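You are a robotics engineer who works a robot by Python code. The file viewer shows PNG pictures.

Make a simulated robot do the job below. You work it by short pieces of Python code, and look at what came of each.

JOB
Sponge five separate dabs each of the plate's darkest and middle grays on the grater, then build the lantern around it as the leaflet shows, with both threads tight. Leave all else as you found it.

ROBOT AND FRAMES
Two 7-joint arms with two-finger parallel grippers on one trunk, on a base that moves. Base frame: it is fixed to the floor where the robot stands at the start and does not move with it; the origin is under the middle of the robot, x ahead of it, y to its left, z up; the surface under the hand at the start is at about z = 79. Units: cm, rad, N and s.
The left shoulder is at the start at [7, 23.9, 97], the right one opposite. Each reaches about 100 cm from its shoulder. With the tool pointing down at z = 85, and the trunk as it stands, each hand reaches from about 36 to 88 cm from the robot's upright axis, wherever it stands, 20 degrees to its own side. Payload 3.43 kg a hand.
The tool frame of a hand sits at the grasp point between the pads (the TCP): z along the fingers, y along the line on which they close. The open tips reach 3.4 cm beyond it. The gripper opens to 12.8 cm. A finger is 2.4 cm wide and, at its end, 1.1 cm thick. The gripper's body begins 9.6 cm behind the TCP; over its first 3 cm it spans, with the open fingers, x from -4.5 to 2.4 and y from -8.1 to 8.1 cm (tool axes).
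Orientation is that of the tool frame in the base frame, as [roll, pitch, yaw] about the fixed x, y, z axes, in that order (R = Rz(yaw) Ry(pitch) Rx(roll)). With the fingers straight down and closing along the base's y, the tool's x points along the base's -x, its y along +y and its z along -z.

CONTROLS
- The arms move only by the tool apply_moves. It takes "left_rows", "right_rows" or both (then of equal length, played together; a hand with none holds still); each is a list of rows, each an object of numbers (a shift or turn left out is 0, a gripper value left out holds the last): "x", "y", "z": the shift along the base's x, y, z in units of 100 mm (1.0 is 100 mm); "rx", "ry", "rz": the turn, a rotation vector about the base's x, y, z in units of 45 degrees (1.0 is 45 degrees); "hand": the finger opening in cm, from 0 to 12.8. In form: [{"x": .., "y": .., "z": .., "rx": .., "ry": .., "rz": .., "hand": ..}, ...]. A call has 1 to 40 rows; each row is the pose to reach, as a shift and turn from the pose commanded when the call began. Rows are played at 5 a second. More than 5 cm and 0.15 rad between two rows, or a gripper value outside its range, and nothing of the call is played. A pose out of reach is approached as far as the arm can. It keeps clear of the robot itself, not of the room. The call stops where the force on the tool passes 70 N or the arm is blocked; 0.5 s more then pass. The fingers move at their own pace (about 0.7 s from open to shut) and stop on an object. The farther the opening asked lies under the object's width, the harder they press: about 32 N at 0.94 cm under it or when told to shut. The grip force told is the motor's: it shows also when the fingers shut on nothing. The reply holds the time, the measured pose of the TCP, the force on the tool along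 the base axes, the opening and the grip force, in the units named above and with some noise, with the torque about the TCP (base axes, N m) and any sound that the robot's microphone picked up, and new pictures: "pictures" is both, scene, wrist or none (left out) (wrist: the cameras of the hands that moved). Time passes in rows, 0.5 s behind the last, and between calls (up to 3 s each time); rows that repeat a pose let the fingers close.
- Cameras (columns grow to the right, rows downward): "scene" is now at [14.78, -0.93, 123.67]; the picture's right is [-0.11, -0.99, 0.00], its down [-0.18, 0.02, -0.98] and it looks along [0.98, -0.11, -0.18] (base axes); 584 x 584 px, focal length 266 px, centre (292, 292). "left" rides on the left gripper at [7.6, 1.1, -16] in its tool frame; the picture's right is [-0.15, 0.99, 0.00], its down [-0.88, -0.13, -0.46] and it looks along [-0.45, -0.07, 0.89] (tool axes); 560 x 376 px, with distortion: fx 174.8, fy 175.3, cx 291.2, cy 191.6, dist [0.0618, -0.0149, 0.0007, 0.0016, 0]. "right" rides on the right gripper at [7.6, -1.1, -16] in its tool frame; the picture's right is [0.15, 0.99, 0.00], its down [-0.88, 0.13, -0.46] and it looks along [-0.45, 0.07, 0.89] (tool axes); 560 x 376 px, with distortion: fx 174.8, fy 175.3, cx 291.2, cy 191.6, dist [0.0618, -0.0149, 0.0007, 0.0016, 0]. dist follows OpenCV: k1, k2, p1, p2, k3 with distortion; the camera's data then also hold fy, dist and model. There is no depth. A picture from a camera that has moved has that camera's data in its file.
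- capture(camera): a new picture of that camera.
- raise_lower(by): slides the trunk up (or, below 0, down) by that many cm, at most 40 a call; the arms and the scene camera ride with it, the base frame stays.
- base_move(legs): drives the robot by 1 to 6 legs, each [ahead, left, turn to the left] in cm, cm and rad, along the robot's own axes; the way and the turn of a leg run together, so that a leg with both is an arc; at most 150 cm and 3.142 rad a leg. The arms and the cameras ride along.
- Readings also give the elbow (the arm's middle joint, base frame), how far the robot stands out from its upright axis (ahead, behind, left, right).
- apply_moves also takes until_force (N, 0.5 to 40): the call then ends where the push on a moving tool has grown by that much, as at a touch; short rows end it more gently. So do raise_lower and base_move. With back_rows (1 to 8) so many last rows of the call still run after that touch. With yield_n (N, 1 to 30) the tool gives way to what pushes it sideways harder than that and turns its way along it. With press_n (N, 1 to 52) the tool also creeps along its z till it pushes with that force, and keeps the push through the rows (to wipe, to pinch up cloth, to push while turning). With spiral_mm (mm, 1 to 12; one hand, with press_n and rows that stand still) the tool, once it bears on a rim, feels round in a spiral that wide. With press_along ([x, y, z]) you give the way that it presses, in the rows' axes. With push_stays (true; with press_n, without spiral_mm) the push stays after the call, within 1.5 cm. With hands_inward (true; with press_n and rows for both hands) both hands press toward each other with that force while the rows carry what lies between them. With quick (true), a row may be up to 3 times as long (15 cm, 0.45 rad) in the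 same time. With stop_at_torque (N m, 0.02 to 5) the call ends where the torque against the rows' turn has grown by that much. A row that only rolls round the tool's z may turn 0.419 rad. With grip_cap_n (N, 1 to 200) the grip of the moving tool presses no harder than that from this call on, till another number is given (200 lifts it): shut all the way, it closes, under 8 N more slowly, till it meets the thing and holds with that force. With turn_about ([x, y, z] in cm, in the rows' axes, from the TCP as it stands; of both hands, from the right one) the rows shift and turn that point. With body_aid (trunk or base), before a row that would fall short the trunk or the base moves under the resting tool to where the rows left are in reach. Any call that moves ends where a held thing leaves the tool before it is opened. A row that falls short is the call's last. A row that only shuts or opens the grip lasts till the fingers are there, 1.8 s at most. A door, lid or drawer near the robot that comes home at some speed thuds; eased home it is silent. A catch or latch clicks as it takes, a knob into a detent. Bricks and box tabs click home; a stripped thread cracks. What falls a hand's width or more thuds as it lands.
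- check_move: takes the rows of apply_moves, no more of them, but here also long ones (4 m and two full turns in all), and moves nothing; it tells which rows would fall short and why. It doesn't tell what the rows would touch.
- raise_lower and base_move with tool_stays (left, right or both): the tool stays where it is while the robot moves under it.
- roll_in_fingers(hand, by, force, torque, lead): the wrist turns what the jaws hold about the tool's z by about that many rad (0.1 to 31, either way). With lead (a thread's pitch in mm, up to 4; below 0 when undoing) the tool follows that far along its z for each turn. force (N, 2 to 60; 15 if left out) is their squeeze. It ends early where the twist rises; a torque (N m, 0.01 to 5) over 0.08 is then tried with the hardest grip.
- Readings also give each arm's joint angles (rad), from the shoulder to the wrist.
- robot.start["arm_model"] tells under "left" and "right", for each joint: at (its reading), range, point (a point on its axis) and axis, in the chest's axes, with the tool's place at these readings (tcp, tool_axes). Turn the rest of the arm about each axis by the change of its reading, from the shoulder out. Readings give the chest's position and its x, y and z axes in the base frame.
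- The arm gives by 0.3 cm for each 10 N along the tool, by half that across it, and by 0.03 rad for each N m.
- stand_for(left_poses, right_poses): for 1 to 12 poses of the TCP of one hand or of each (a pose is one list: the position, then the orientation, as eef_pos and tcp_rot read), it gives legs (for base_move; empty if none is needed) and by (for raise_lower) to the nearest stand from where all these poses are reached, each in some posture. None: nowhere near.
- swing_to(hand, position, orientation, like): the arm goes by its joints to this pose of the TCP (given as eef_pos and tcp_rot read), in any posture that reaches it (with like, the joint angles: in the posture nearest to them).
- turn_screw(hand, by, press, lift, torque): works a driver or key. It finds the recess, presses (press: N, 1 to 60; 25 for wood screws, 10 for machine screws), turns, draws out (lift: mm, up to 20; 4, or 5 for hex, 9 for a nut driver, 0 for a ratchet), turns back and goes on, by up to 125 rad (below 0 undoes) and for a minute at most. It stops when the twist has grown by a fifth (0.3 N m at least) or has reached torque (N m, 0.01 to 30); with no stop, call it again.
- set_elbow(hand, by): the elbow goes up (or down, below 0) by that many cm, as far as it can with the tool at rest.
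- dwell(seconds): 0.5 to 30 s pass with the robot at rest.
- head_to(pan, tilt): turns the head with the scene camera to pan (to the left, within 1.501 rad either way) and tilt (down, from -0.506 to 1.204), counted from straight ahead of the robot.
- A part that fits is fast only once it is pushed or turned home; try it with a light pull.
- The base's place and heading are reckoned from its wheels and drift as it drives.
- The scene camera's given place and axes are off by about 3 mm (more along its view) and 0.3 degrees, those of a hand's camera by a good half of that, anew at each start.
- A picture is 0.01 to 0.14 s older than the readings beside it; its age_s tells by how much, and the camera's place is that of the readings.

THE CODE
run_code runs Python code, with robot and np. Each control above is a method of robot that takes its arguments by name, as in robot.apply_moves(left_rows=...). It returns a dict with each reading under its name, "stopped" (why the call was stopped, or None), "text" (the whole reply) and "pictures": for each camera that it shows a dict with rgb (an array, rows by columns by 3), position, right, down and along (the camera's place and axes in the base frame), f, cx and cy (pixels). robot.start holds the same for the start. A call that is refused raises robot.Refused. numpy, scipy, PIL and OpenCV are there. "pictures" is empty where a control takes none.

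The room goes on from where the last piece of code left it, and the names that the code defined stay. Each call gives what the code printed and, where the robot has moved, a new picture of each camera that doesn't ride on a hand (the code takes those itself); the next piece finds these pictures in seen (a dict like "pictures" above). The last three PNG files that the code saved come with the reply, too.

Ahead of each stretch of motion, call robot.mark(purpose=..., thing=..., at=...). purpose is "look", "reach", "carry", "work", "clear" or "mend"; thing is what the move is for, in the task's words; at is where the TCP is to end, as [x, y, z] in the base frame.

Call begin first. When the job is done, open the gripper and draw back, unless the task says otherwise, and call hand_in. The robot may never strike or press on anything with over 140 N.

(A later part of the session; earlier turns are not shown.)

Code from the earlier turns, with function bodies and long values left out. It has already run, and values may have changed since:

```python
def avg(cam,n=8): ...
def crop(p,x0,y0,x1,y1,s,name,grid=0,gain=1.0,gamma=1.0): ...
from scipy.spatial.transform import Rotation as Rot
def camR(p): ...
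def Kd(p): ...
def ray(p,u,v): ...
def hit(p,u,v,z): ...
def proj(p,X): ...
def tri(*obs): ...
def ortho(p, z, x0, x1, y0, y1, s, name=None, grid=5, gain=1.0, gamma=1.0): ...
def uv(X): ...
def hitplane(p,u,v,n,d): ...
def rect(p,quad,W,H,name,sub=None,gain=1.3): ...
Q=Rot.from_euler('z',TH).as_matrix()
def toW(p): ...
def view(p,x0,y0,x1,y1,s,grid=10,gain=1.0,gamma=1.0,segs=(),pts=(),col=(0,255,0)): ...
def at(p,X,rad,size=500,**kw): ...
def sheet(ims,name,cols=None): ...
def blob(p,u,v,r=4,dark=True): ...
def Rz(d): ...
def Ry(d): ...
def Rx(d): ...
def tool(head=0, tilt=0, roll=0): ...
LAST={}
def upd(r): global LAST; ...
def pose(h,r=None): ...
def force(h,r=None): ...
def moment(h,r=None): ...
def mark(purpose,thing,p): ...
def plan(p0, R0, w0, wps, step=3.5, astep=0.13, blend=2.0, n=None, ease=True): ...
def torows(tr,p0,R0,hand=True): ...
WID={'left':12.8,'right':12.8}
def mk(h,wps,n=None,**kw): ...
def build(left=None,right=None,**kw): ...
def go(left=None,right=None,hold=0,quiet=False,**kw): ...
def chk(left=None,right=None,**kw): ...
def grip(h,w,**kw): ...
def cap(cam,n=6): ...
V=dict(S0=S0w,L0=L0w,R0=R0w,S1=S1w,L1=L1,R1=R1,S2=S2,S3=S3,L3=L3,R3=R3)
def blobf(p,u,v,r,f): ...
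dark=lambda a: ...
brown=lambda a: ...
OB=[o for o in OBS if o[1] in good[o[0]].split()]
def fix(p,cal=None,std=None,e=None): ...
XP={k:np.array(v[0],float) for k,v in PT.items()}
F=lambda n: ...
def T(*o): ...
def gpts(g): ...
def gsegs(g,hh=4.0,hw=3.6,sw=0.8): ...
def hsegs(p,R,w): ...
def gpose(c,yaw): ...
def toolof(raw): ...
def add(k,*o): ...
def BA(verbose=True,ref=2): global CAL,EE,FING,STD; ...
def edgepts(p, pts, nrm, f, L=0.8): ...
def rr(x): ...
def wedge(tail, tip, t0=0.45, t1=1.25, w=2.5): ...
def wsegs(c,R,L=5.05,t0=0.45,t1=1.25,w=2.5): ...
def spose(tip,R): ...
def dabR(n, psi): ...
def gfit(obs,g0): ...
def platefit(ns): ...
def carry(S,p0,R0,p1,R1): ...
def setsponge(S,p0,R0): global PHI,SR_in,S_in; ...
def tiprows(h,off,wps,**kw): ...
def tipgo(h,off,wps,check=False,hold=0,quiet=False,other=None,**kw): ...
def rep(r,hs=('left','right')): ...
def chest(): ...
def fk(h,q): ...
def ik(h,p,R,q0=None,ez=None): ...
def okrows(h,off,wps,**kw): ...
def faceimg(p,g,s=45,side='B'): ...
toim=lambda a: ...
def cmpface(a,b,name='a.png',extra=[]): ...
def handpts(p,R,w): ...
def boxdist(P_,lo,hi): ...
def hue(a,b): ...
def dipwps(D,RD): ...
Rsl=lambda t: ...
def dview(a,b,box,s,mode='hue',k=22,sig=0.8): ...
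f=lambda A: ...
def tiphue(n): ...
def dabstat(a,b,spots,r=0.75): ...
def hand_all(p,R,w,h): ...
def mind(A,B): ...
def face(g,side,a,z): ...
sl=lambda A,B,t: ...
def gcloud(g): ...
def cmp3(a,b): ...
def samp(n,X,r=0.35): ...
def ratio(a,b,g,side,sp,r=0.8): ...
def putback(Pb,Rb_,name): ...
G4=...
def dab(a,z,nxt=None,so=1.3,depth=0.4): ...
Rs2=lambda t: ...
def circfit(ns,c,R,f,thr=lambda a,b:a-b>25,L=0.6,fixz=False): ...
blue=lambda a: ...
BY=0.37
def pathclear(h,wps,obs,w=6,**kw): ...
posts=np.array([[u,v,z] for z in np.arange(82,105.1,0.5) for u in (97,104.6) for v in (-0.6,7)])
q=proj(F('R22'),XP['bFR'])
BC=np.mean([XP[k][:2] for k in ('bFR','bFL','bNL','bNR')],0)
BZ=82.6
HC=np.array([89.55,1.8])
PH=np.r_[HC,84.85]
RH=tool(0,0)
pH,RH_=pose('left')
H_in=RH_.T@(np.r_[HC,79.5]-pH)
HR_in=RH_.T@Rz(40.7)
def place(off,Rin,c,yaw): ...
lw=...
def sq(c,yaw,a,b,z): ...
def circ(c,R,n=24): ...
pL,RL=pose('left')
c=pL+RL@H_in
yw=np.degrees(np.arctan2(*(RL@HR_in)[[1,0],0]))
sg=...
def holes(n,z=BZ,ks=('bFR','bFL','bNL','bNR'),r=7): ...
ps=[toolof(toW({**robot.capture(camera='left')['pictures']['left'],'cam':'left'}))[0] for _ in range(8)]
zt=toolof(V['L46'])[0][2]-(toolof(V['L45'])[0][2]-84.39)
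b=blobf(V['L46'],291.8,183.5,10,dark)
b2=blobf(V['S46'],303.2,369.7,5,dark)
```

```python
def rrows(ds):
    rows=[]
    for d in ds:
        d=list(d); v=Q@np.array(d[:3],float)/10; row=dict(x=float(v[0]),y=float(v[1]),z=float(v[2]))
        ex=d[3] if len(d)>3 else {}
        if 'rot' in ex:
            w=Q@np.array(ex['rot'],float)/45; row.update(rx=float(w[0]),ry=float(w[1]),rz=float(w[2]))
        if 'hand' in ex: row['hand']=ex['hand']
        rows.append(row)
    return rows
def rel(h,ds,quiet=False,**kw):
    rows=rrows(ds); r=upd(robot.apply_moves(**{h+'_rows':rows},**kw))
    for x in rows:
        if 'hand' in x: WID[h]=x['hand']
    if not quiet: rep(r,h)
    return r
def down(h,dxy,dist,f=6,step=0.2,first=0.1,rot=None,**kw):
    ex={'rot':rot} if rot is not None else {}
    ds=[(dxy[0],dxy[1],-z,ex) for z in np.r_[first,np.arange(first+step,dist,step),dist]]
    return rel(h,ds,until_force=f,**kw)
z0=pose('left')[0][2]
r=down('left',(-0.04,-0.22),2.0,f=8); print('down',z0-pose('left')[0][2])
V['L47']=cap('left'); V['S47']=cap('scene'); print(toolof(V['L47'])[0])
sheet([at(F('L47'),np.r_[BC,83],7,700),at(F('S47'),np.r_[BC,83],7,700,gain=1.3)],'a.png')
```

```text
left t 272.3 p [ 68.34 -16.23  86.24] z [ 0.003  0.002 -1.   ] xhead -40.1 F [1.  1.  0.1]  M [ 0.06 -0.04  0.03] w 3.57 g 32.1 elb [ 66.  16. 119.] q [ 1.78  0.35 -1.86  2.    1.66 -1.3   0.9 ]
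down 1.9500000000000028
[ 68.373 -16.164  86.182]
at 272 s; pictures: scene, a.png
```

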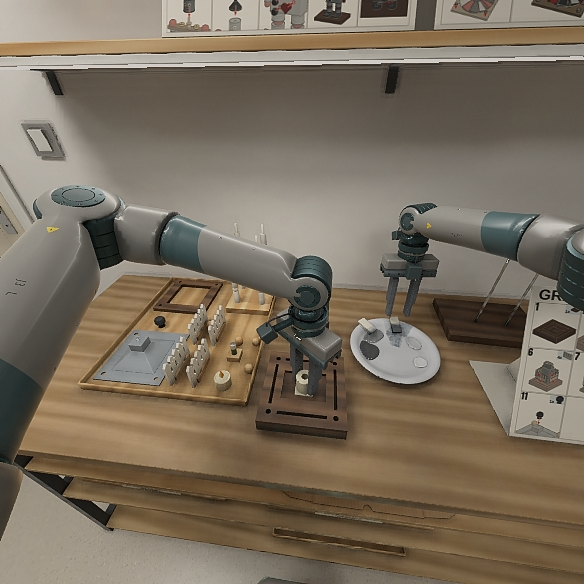

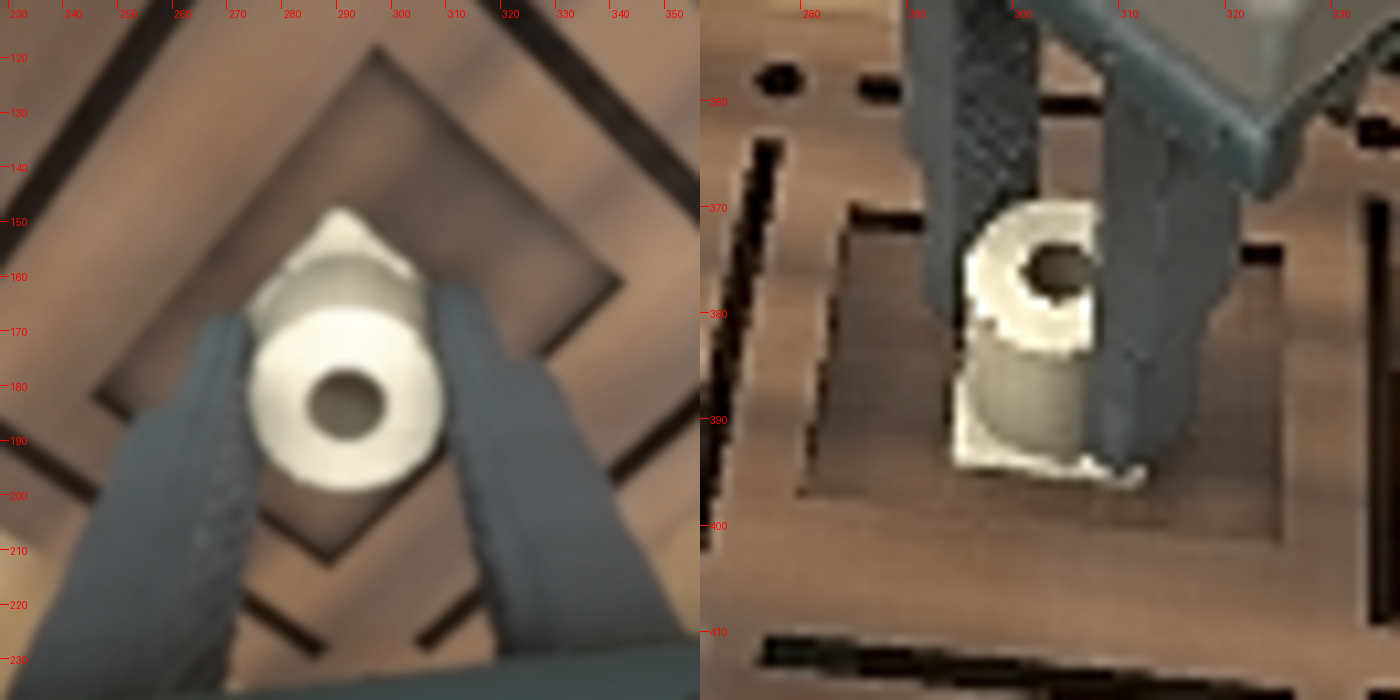

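```python
z0=pose('left')[0][2]
r=down('left',(0,0),1.2,f=12,step=0.15); print('down',z0-pose('left')[0][2])
V['L48']=cap('left'); V['S48']=cap('scene'); print(toolof(V['L48'])[0])
sheet([at(F('L48'),np.r_[BC,83],7,700),at(F('S48'),np.r_[BC,83],7,700,gain=1.3)],'a.png')
```

```text
left t 274.2 p [ 68.54 -16.13  86.  ] z [-0.     0.003 -1.   ] xhead -40.3 F [-0.9  1.8  0. ]  M [0.05 0.03 0.03] w 3.57 g 32.0 elb [ 66.  17. 118.] q [ 1.78  0.35 -1.85  2.    1.66 -1.3   0.9 ]
  >> ["stopped in row 7 (left hand): the force on the tool changed by as much as was asked; the commanded pose now lies on the row's line, as far along as the tool got"]
down 0.23999999999999488
[ 68.534 -16.288  86.017]
at 274 s; pictures: scene, a.png
```

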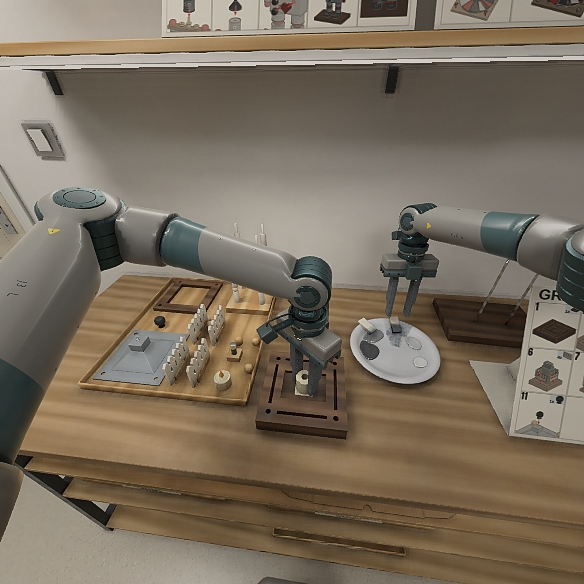

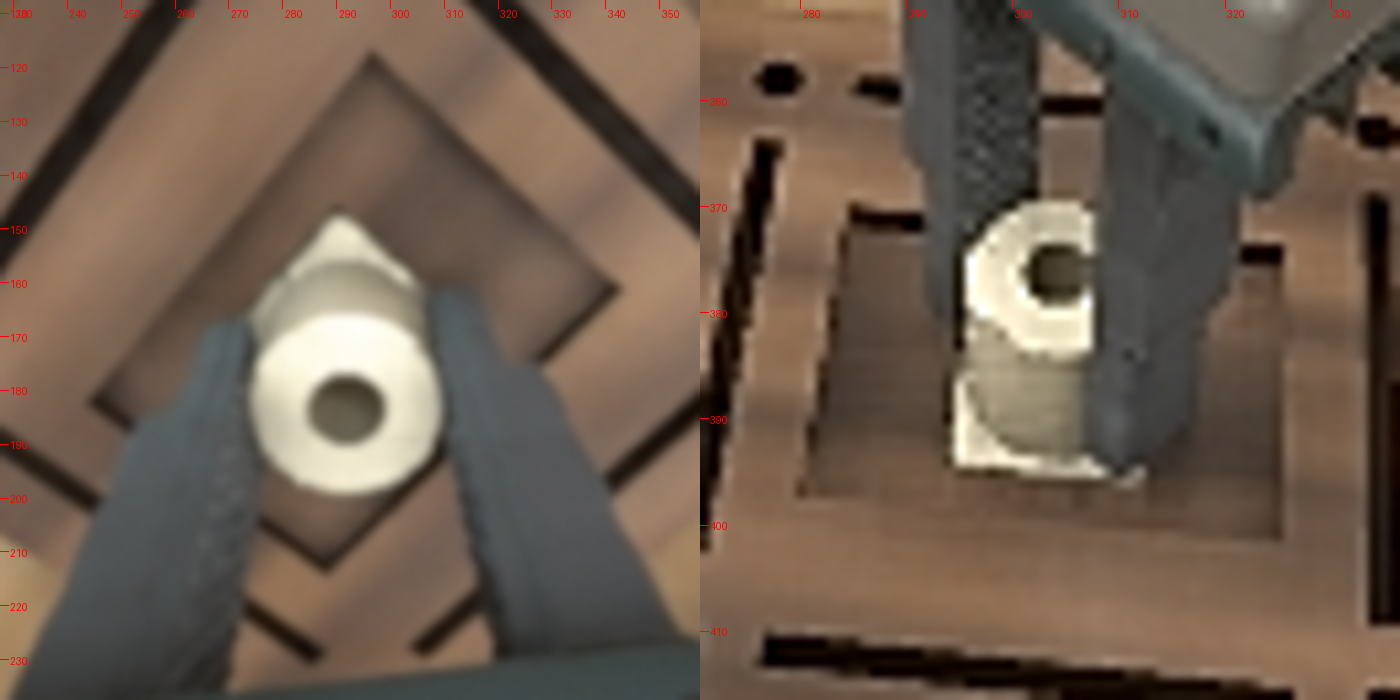

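```python
def press(h,N,n=5,**kw):
    z0=pose(h)[0]; r=upd(robot.apply_moves(**{h+'_rows':[{}]*n},press_n=N,**kw)); rep(r,h); print('   moved',(pose(h)[0]-z0).round(2)); return r
mark('work','candle body',pose('left')[0])
r=press('left',22,6)
r=rel('left',[(0,0,0.3),(0,0,0.6),(0,0,0.85),(0,0,0.85),(0,0,0.85)])
```

```text
left t 275.6 p [ 68.54 -16.14  85.98] z [ 0.003  0.004 -1.   ] xhead -40.0 F [-1.4  3.6 21.5] Fm [-1.    3.68 17.67] M [0.12 0.18 0.05] w 3.57 g 32.0 elb [ 66.  16. 119.] q [ 1.77  0.35 -1.85  1.99  1.66 -1.31  0.9 ]
   moved [-0.   -0.01 -0.02]
left t 276.7 p [ 68.54 -16.14  86.  ] z [ 0.     0.003 -1.   ] xhead -40.0 F [-0.5  2.1  1.7] Fm [-0.53  1.67  2.59] M [0.07 0.05 0.07] w 3.57 g 32.6 elb [ 66.  16. 119.] q [ 1.78  0.35 -1.85  2.    1.66 -1.31  0.9 ]
at 277 s; pictures: scene
```

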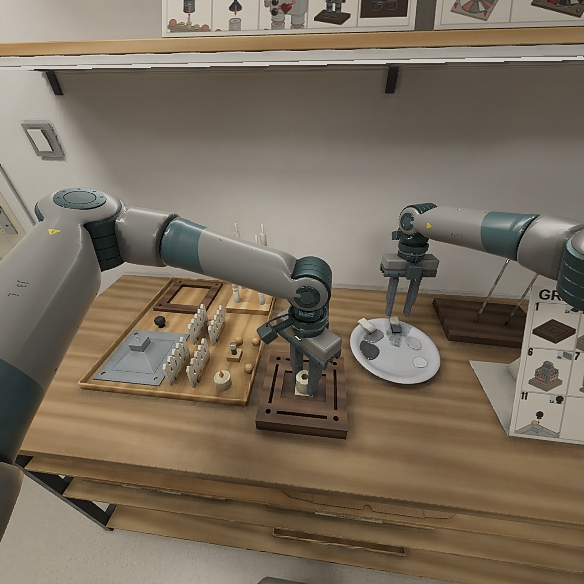

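```python
r=rel('left',[(0,0,0.2),(0,0,0.35),(0,0,0.35),(0,0,0.35),(0,0,0.35)])
```

```text
left t 277.8 p [ 68.55 -16.24  86.22] z [ 0.     0.003 -1.   ] xhead -40.4 F [ 0.1  1.3 -0.4] Fm [ 0.02  0.84 -0.54] M [0.02 0.02 0.03] w 3.57 g 31.9 elb [ 66.  16. 118.] q [ 1.78  0.35 -1.85  2.    1.66 -1.31  0.9 ]
at 278 s; pictures: scene
```

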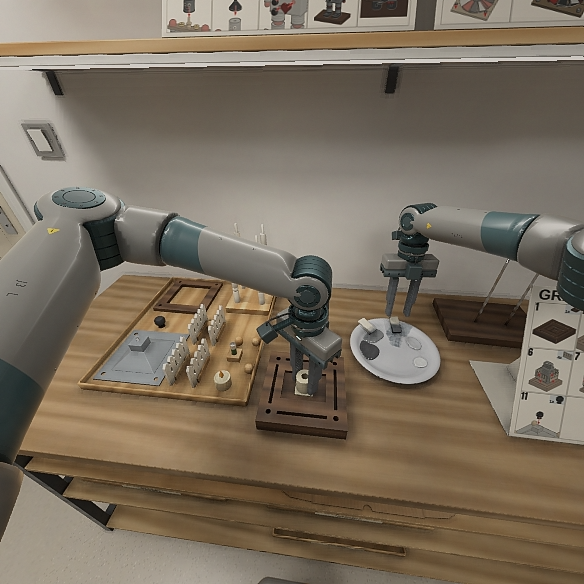

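```python
r=rel('left',[(0,0.08,-0.15),(0,0.08,-0.3)],quiet=True)
r=press('left',40,7)
r=rel('left',[(0,0,0.6),(0,0,1.2),(0,0,1.6),(0,0,1.9),(0,0,1.9),(0,0,1.9),(0,0,1.9)])
```

```text
left t 280.4 p [ 68.54 -16.27  85.51] z [ 0.005 -0.002 -1.   ] xhead -40.0 F [-2.6  4.9 34.3] Fm [-1.63  4.02 26.89] M [0.05 0.1  0.11] w 3.58 g 32.1 elb [ 66.  17. 118.] q [ 1.76  0.35 -1.85  1.99  1.64 -1.3   0.9 ]
   moved [ 0.1  -0.03 -0.56]
left t 282.3 p [ 68.56 -16.23  85.96] z [ 0.003 -0.001 -1.   ] xhead -40.3 F [ 0.5 -0.5  0.6] Fm [ 0.99  0.07 -0.31] M [0.01 0.01 0.02] w 3.57 g 32.3 elb [ 66.  17. 118.] q [ 1.77  0.36 -1.84  2.    1.65 -1.31  0.9 ]
at 282 s; pictures: scene
```

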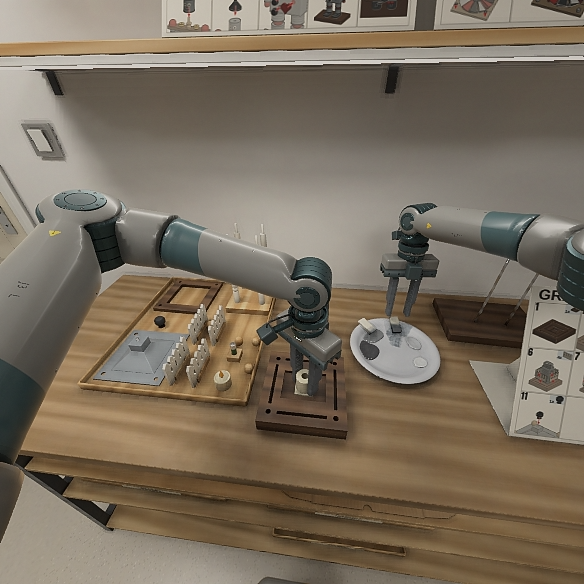

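```python
V['L49']=cap('left'); V['S49']=cap('scene')
for n in ('L46','L48','L49'): print(n,np.round(blobf(V[n],291.8,183.5,10,dark),2))
for n in ('S48','S49'): print(n,np.round(blobf(V[n],304.2,376.2,5,dark),2))
sheet([view(F(n),260,135,325,205,8) for n in ('L48','L49')]+[view(F(n),288,362,320,402,14,gain=1.3) for n in ('S48','S49')],'a.png',2)
```

```text
L46 [292.14 183.19]
L48 [292.1  183.18]
L49 [292.02 184.75]
S48 [304.51 376.25]
S49 [304.81 375.95]
at 282 s; pictures: a.png
```

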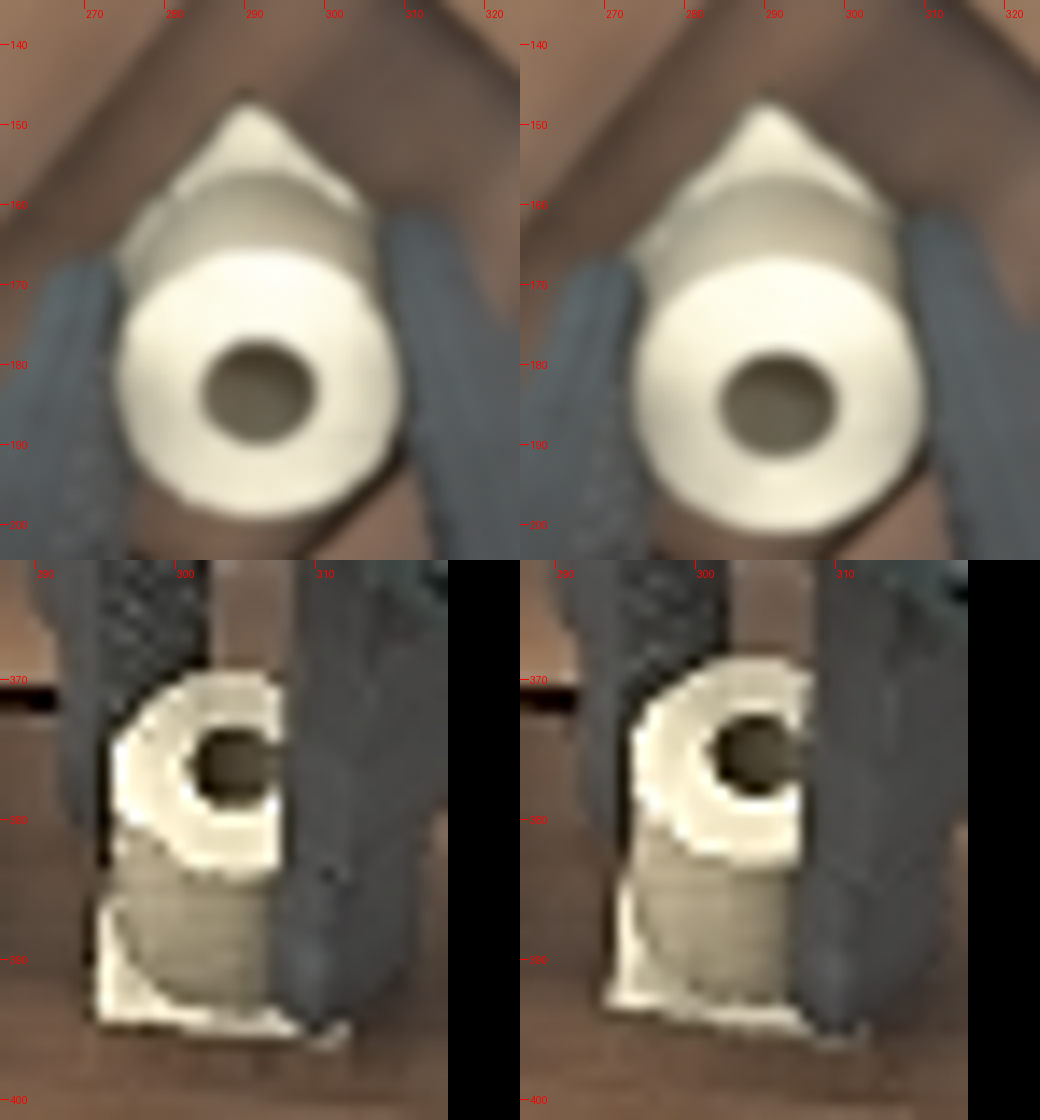

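```python
r=down('left',(0,0),0.9,f=4,step=0.15)
pL,RL=pose('left')
CC=np.array([76.75,2.6]); RC=tool(-15,0)
mark('clear','candle body',pL+[0,0,4])
r=rel('left',[(0,0,0,{'hand':5.0}),(0,0,0.3,{'hand':5.0})],quiet=True)
lw=[(pL+[0,0,4.8],RL,5.0),([74,-4,92],tool(-22,0),4),(np.r_[CC,90.2],RC,3.2)]
mark('reach','cell',lw[-1][0])
r=go(left=lw,blend=1.0,step=3,hold=1)
V['L50']=cap('left'); V['S50']=cap('scene')
view(F('L50'),120,20,420,260,4,grid=20).save('a.png')
print(holes('L50'),holes('S50',r=4))
sheet([at(F('L50'),np.r_[CC,83],3.5,600,gamma=1.4),at(F('S50'),np.r_[CC,83],4,600),at(F('S50'),np.r_[BC,84],4,600)],'b.png')
```

```text
left t 283.8 p [ 68.49 -16.16  85.59] z [ 0.002  0.001 -1.   ] xhead -40.3 F [ 0.4 -0.1 -1.1]  M [ 0.01 -0.04  0.04] w 3.57 g 32.1 elb [ 66.  16. 118.] q [ 1.76  0.36 -1.85  2.    1.64 -1.31  0.91]
  >> ["stopped in row 5 (left hand): the force on the tool changed by as much as was asked; the commanded pose now lies on the row's line, as far along as the tool got"]
left t 288.2 p [76.75  2.94 90.16] z [ 0.003 -0.005 -1.   ] xhead -15.5 F [-0.6  0.4  0.1]  M [0. 0. 0.] w 3.17 g 0.0 elb [ 58.  31. 119.] q [ 1.85  0.73 -1.87  1.87  1.73 -1.4   0.82]
{'bFR': array([ 0.11, -0.27]), 'bFL': array([ 0.1 , -0.13]), 'bNL': array([ 0.03, -0.12]), 'bNR': array([-0.  , -0.23])} {'bFR': array([-0.05,  0.01]), 'bFL': array([-0.07, -0.01]), 'bNL': array([-0.02,  0.  ]), 'bNR': array([-0.03,  0.01])}
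at 288 s; pictures: scene, a.png, b.png
```

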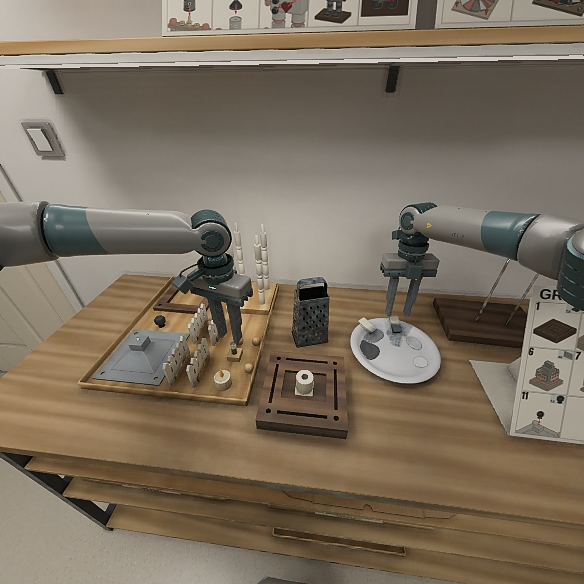

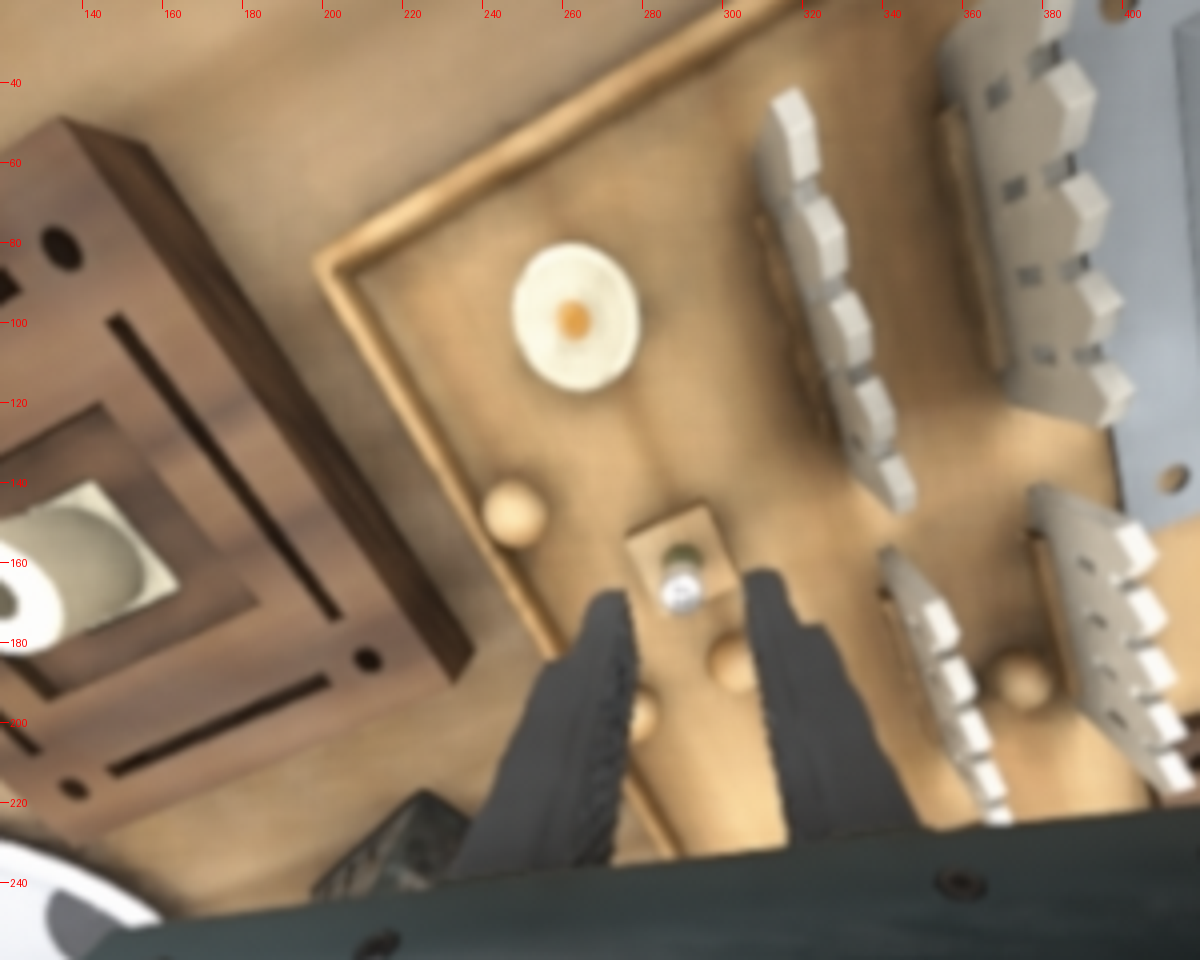

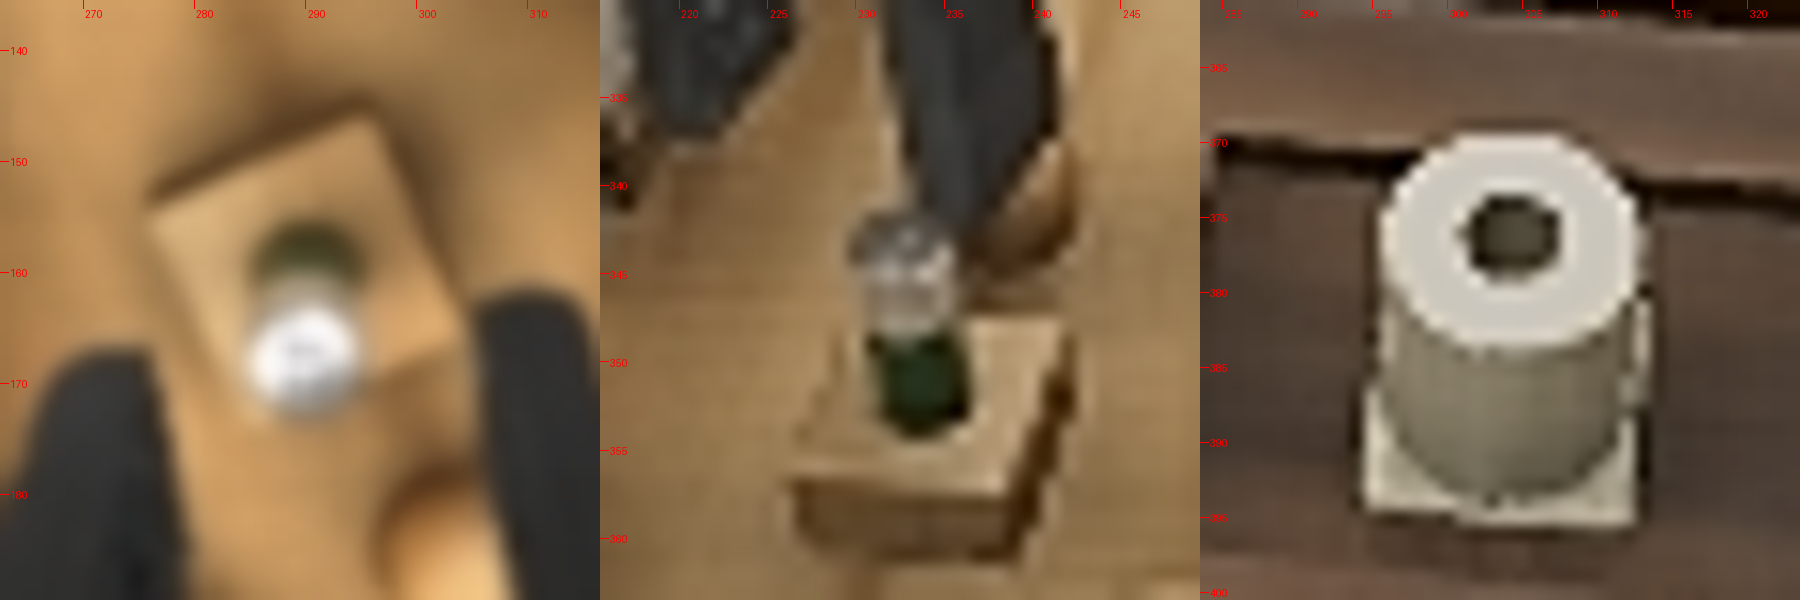

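```python
import inspect
print(pose('left'),pose('right'))
view(F('L50'),0,0,560,376,2,grid=20).save('a.png'); view(F('S50'),100,200,460,460,3,grid=20).save('b.png')
```

```text
(array([76.748,  2.941, 90.16 ]), array([[-0.964,  0.267,  0.003],
       [ 0.267,  0.964, -0.005],
       [-0.004, -0.005, -1.   ]])) (array([ 94.17 , -40.388,  87.35 ]), array([[ 0.991,  0.092, -0.097],
       [ 0.091, -0.996, -0.015],
       [-0.098,  0.006, -0.995]]))
at 288 s; pictures: a.png, b.png
```

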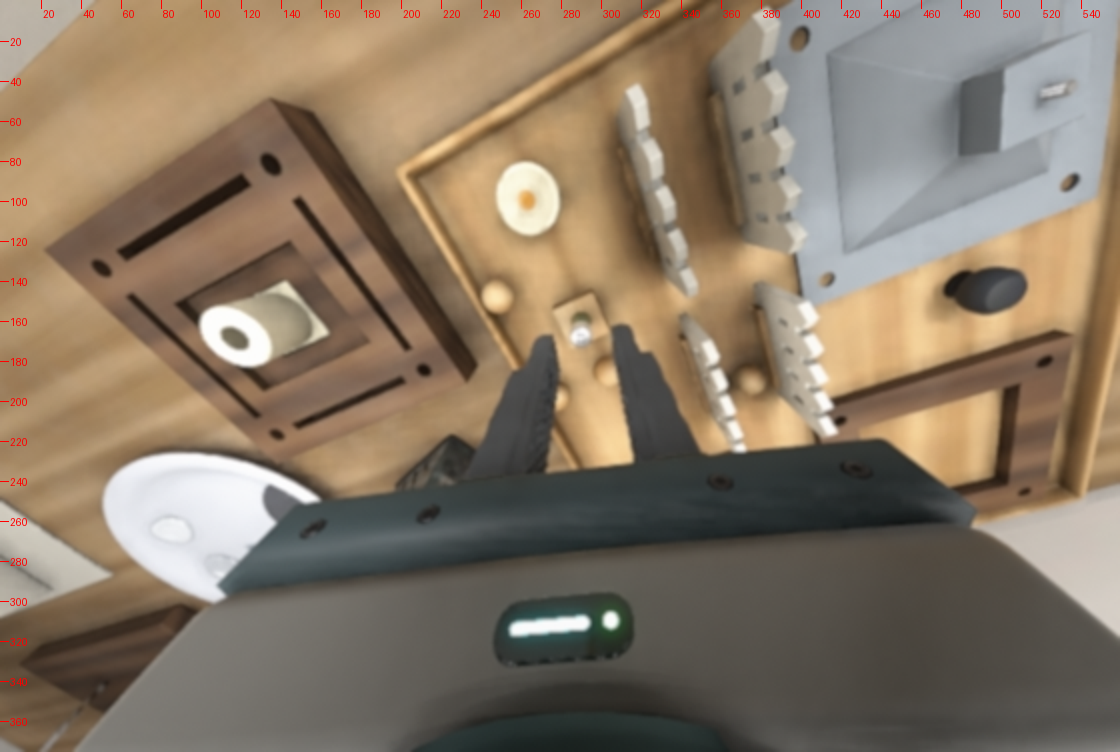

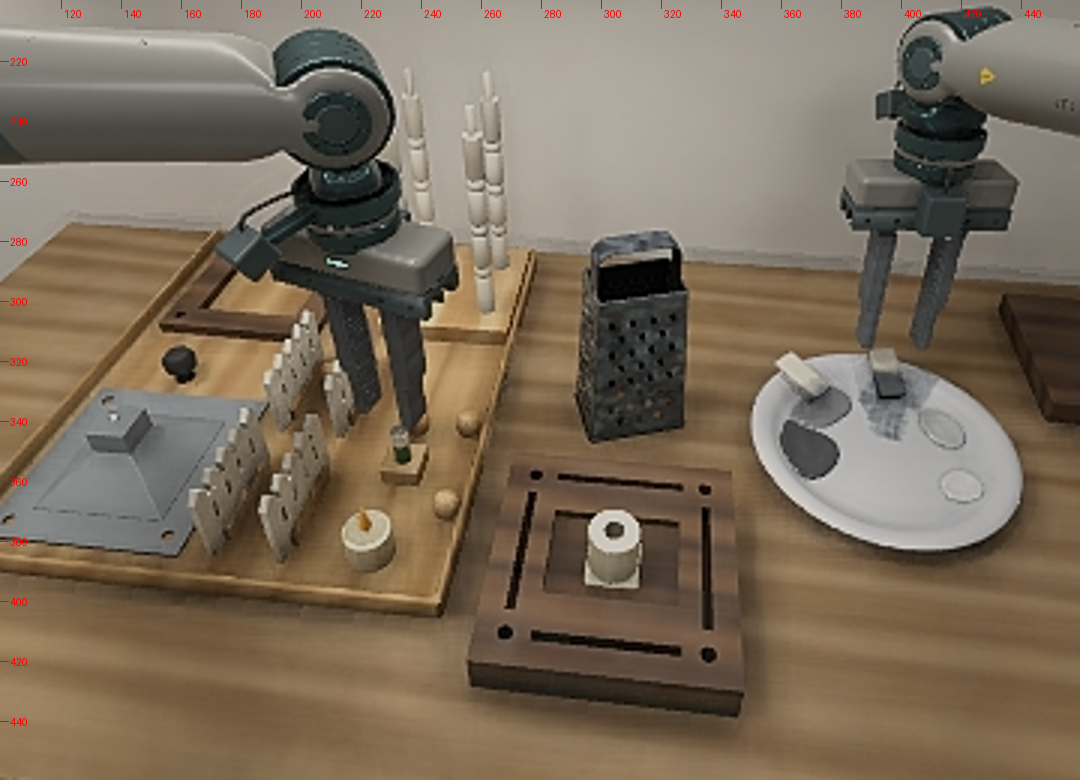

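```python
print(list(V.keys()))
print(T(('L50',289.7,167.7),('S50',232.7,343.3)))
print(hit(F('L50'),289.7,167.7,84.47), hit(F('S50'),232.7,343.3,84.47))
p,R=toolof(V['L50']); print(p,R[:,2])
c=np.array([76.75,2.61,84.47])
def cyl(c,R,z0,z1): return [circ([c[0],c[1],z0],R),circ([c[0],c[1],z1],R)]
ims=[at(F(n),c-[0,0,1.5],3.5,450,segs=cyl(c,0.6,80.9,84.47)) for n in ('L50','S50','L44','L1')]+[at(F(n),c-[0,0,1.5],3.5,450) for n in ('L50','S50','L44','L1')]
sheet(ims,'a.png',4)
b=np.array([68.4,-16.05,85.6])
sheet([at(F(n),b-[0,0,1],4,500) for n in ('L50','S50')]+[at(F(n),[68.55,2.84,82],3.5,500) for n in ('L50','S50')],'b.png',2)
```

```text
['S0', 'L0', 'R0', 'S1', 'L1', 'R1', 'S2', 'S3', 'L3', 'R3', 'S4', 'L4', 'R4', 'S5', 'R6', 'S6', 'R7', 'S7', 'R8', 'S8', 'R9', 'S9', 'R10', 'S10', 'R11', 'S11', 'R12', 'S12', 'L12', 'R13', 'S13', 'L13', 'S14', 'R14', 'R15', 'S15', 'R16', 'S16', 'R17', 'S18', 'S19', 'R19', 'S20', 'S21', 'S22', 'R22', 'L22', 'S23', 'R24a', 'S24a', 'R24', 'S24', 'R24b', 'S24b', 'R25', 'S25', 'R26', 'S27', 'R27', 'R28', 'S28', 'R29', 'S29', 'R30', 'S30', 'R31a', 'S31a', 'R31', 'S31', 'R31b', 'S31b', 'R32', 'R32b', 'S32', 'S33', 'R33', 'S34', 'R34', 'S35', 'R36', 'S36', 'R37', 'S37', 'R38', 'S38', 'R39a', 'S39', 'R39', 'R40', 'S40', 'R40b', 'S40b', 'R41', 'S41', 'S42', 'R43', 'S43', 'L44', 'S44', 'L45', 'L46', 'S46', 'L47', 'S47', 'L48', 'S48', 'L49', 'S49', 'L50', 'S50']
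(array([76.89,  2.53, 84.35]), [[0.1, -0.2], [0.1, -0.1]])
[76.875  2.527 84.47 ] [76.761  2.493 84.47 ]
[76.936  2.814 90.21 ] [ 0.001 -0.003 -1.   ]
at 288 s; pictures: a.png, b.png
```

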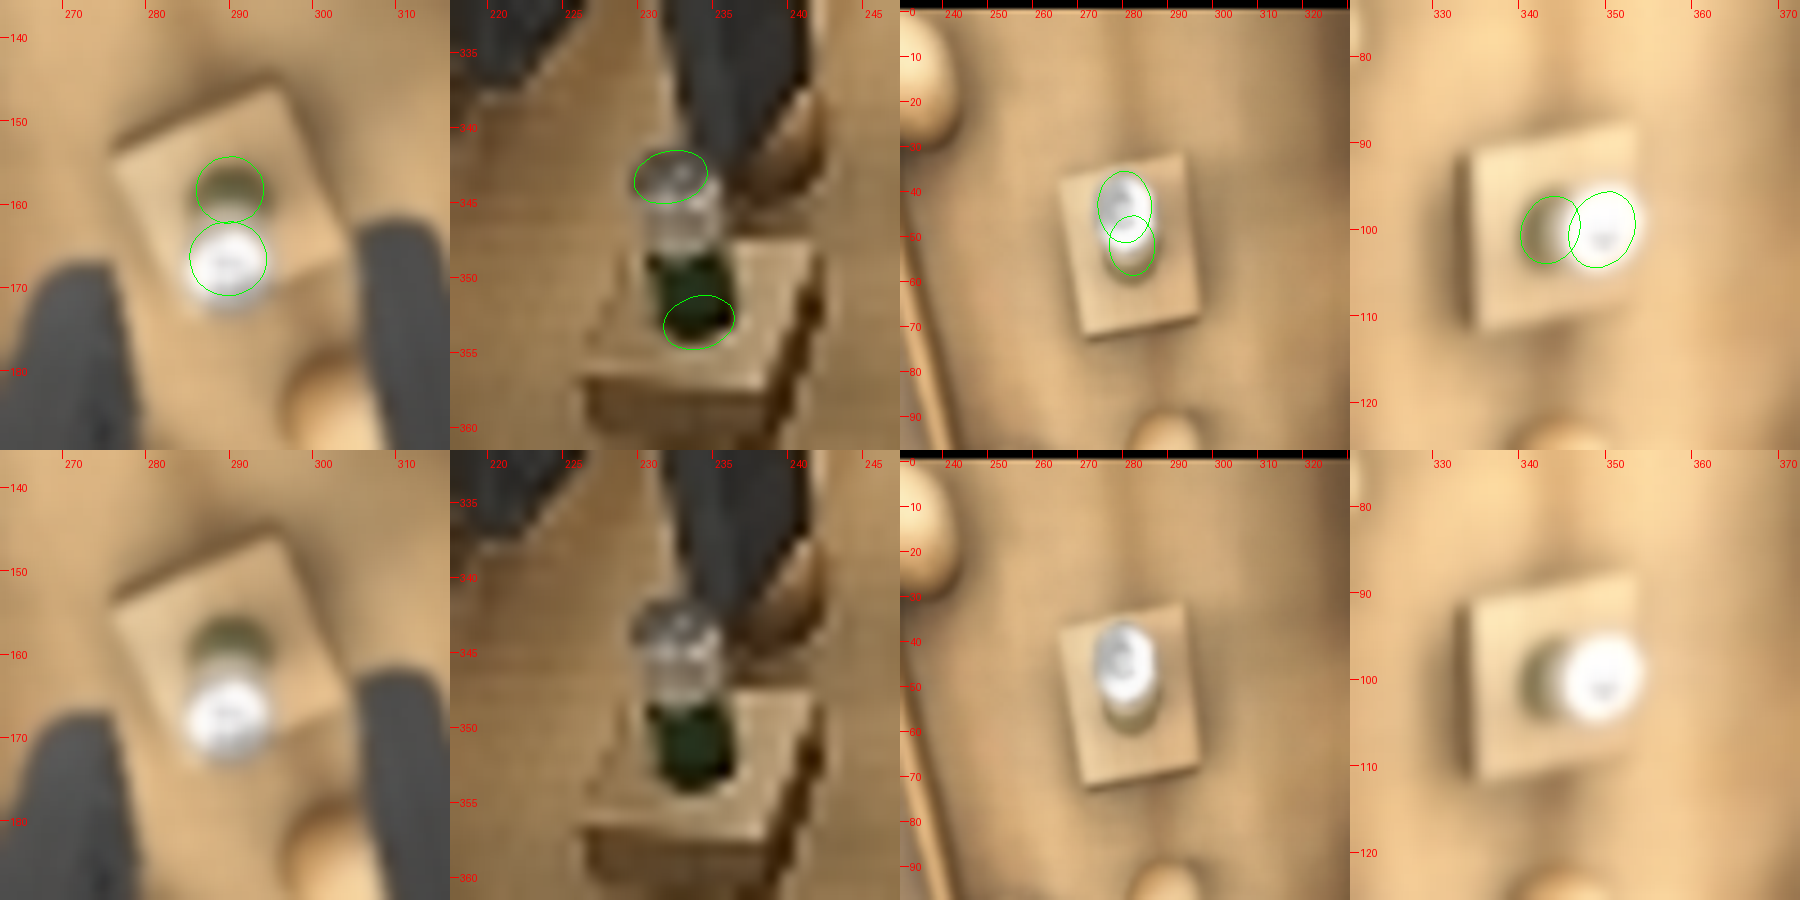

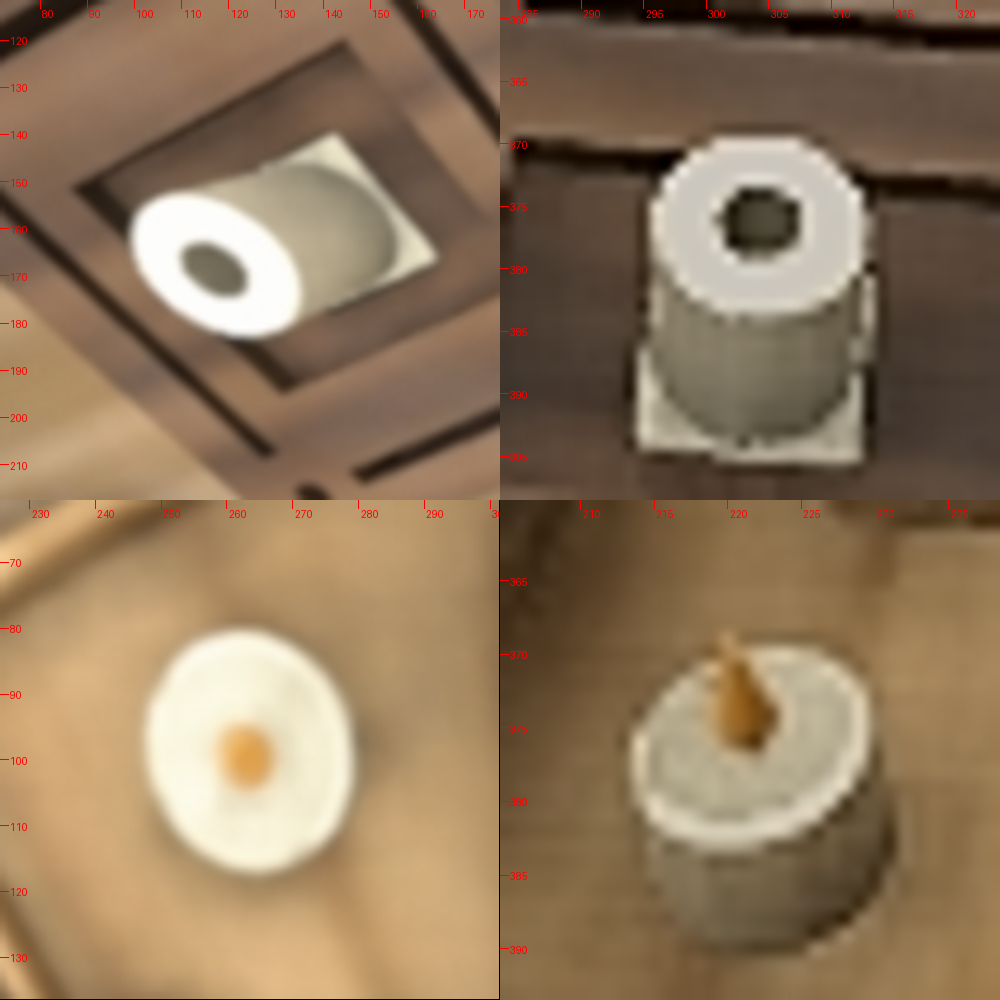

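```python
mark('reach','cell',[76.73,2.6,86.72])
r=rel('left',[(-0.03,-0.25,-1.2),(-0.04,-0.32,-2.7),(-0.04,-0.32,-3.45),(-0.04,-0.32,-3.45)])
V['L51']=cap('left',4)
p,R=toolof(V['L51']); print(p, hit(F('L51'),*blobf(F('L51'),*proj(F('L51'),[76.8,2.55,84.47]),9,lambda a:a[...,2]),84.47))
at(F('L51'),[76.8,2.55,84],4,700,segs=[[p+R@[0,0,z] for z in (0,3.35)]]).save('a.png')
```

```text
left t 289.5 p [76.71  2.14 86.72] z [ 0.    -0.003 -1.   ] xhead -15.0 F [ 1.5  0.1 -0.3]  M [-0.   -0.01  0.  ] w 3.17 g 0.0 elb [ 59.  30. 118.] q [ 1.79  0.72 -1.89  1.88  1.68 -1.36  0.86]
[76.719  2.178 86.764] [76.615  2.465 84.47 ]
at 290 s; pictures: scene, a.png
```

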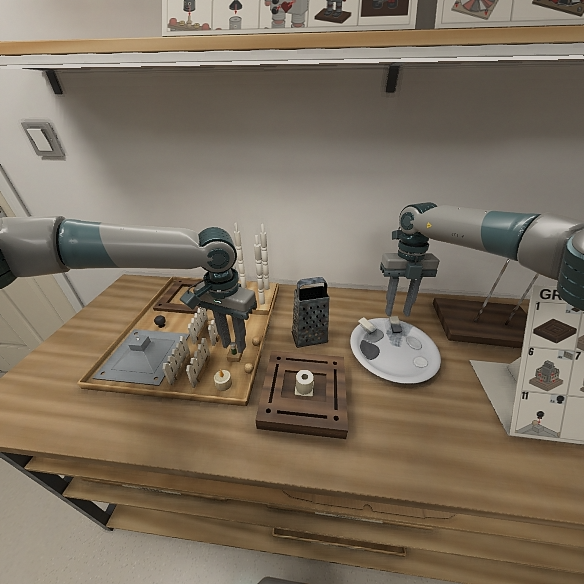

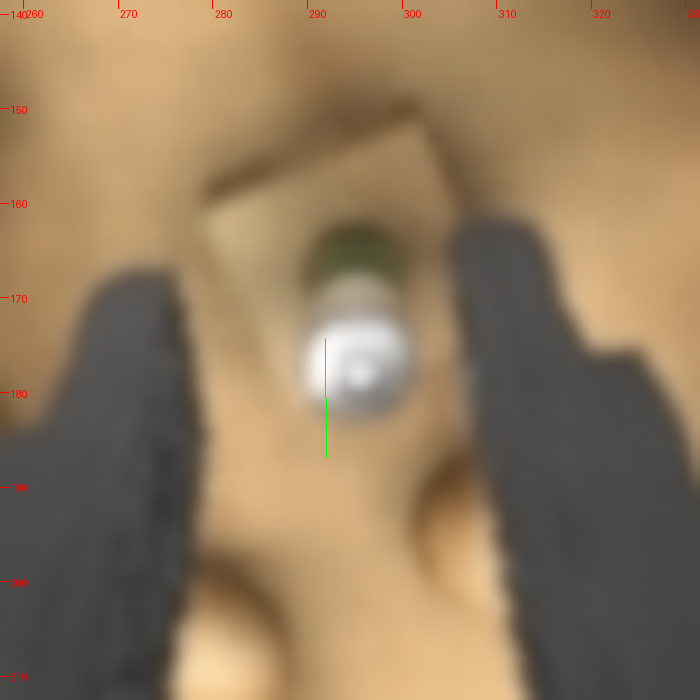

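```python
def live(h='left'):
    r=robot.capture(camera=h)
    return r
r=live(); print([k for k in r.keys()])
V['L51']=cap('left',4)
p,R=toolof(V['L51']); c=hit(F('L51'),295.2,177.6,84.47); print(p,c,c-p)
d=(c-p)[:2]
r=rel('left',[(d[0],d[1],0,{'hand':2.2}),(d[0],d[1],0,{'hand':1.7}),(d[0],d[1],0,{'hand':0}),(d[0],d[1],0),(d[0],d[1],0),(d[0],d[1],0)])
V['L52']=cap('left',4)
p,R=toolof(V['L52'])
at(F('L52'),[76.8,2.55,84],4,700,segs=[[p+R@[0,0,z] for z in (0,3.35)]]).save('a.png')
```

```text
['stopped', 'text', 'taken', 'pictures']
[76.719  2.178 86.764] [76.83  2.52 84.47] [ 0.111  0.341 -2.294]
left t 291.0 p [76.85  2.64 86.71] z [-0.001 -0.004 -1.   ] xhead -15.0 F [ 1.1 -0.1 -0.6] Fm [ 0.15 -0.13  0.33] M [ 0.    0.   -0.02] w 1.24 g 32.0 elb [ 58.  30. 117.] q [ 1.79  0.73 -1.89  1.87  1.68 -1.36  0.84]
at 291 s; pictures: scene, a.png
```

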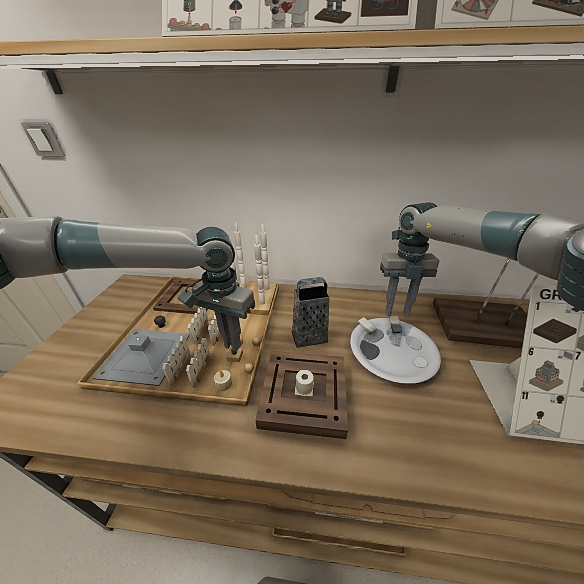

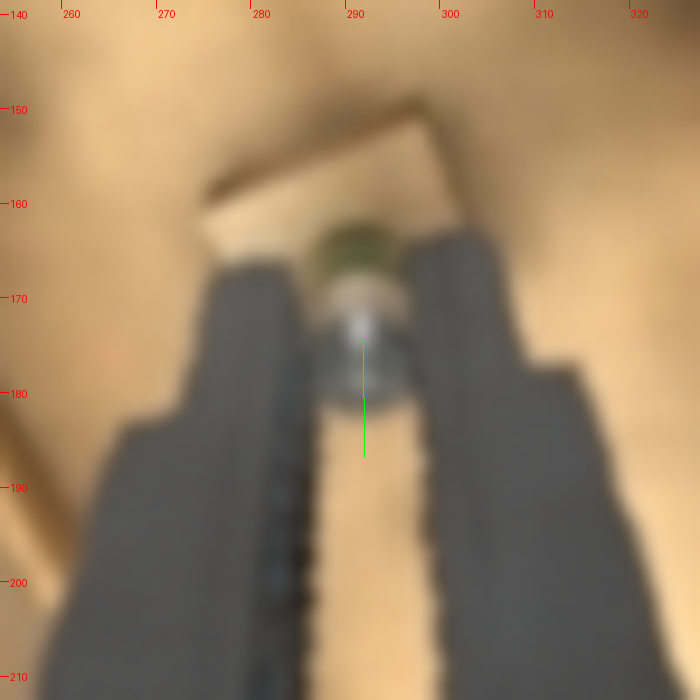

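```python
def tp(h,n=1):
    return toolof(cap(h,n))
def sync(h):
    # take the pose from the hand camera's data, which is less noisy
    p,R=tp(h); LAST[h+'_eef_pos']=list(Q@p); LAST[h+'_tcp_rot']=list(Rot.from_matrix(Q@R).as_euler('xyz')); return p,R
p0,R0=sync('left'); print(p0)
CELL0=p0.copy()
tgt=np.array([68.4,-16.05,p0[2]+6.75])
R=tool(-15,0)
wps=[(p0+[0,0,4.5],R),(p0+[-1.5,-3.5,7.6],R),(tgt+[0.6,1.5,0.9],R),(tgt,R)]
chk(left=wps,blend=1.0)
mark('carry','cell',tgt)
r=go(left=wps,blend=1.0,hold=1)
V['L53']=cap('left',6); V['S53']=cap('scene',6)
p,R=toolof(V['L53']); print(p,holes('L53'))
b=np.array([68.4,-16.05,85.6])
sg=[circ(b,1.83),circ(b,0.75),circ(p+R@[0,0,7.2],0.7),circ(p+R@[0,0,2.3],0.7)]
sheet([at(F(n),b+[0,0,1],4,600,segs=s) for s in (sg,[]) for n in ('L53','S53')],'a.png',2)
```

```text
[76.864  2.604 86.775]
rows [10] every row is in reach
left t 294.3 p [ 68.52 -15.96  93.61] z [-0.002  0.003 -1.   ] xhead -15.0 F [-0.7  0.5  0.6]  M [ 0.02 -0.02  0.03] w 1.24 g 32.2 elb [ 64.  17. 124.] q [ 1.9   0.37 -1.79  1.99  1.81 -1.36  1.29]
[ 68.515 -15.95   93.562] {'bFL': array([ 0.05, -0.01]), 'bNL': array([ 0.01, -0.03]), 'bNR': array([-0.02, -0.01])}
at 294 s; pictures: scene, a.png
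```

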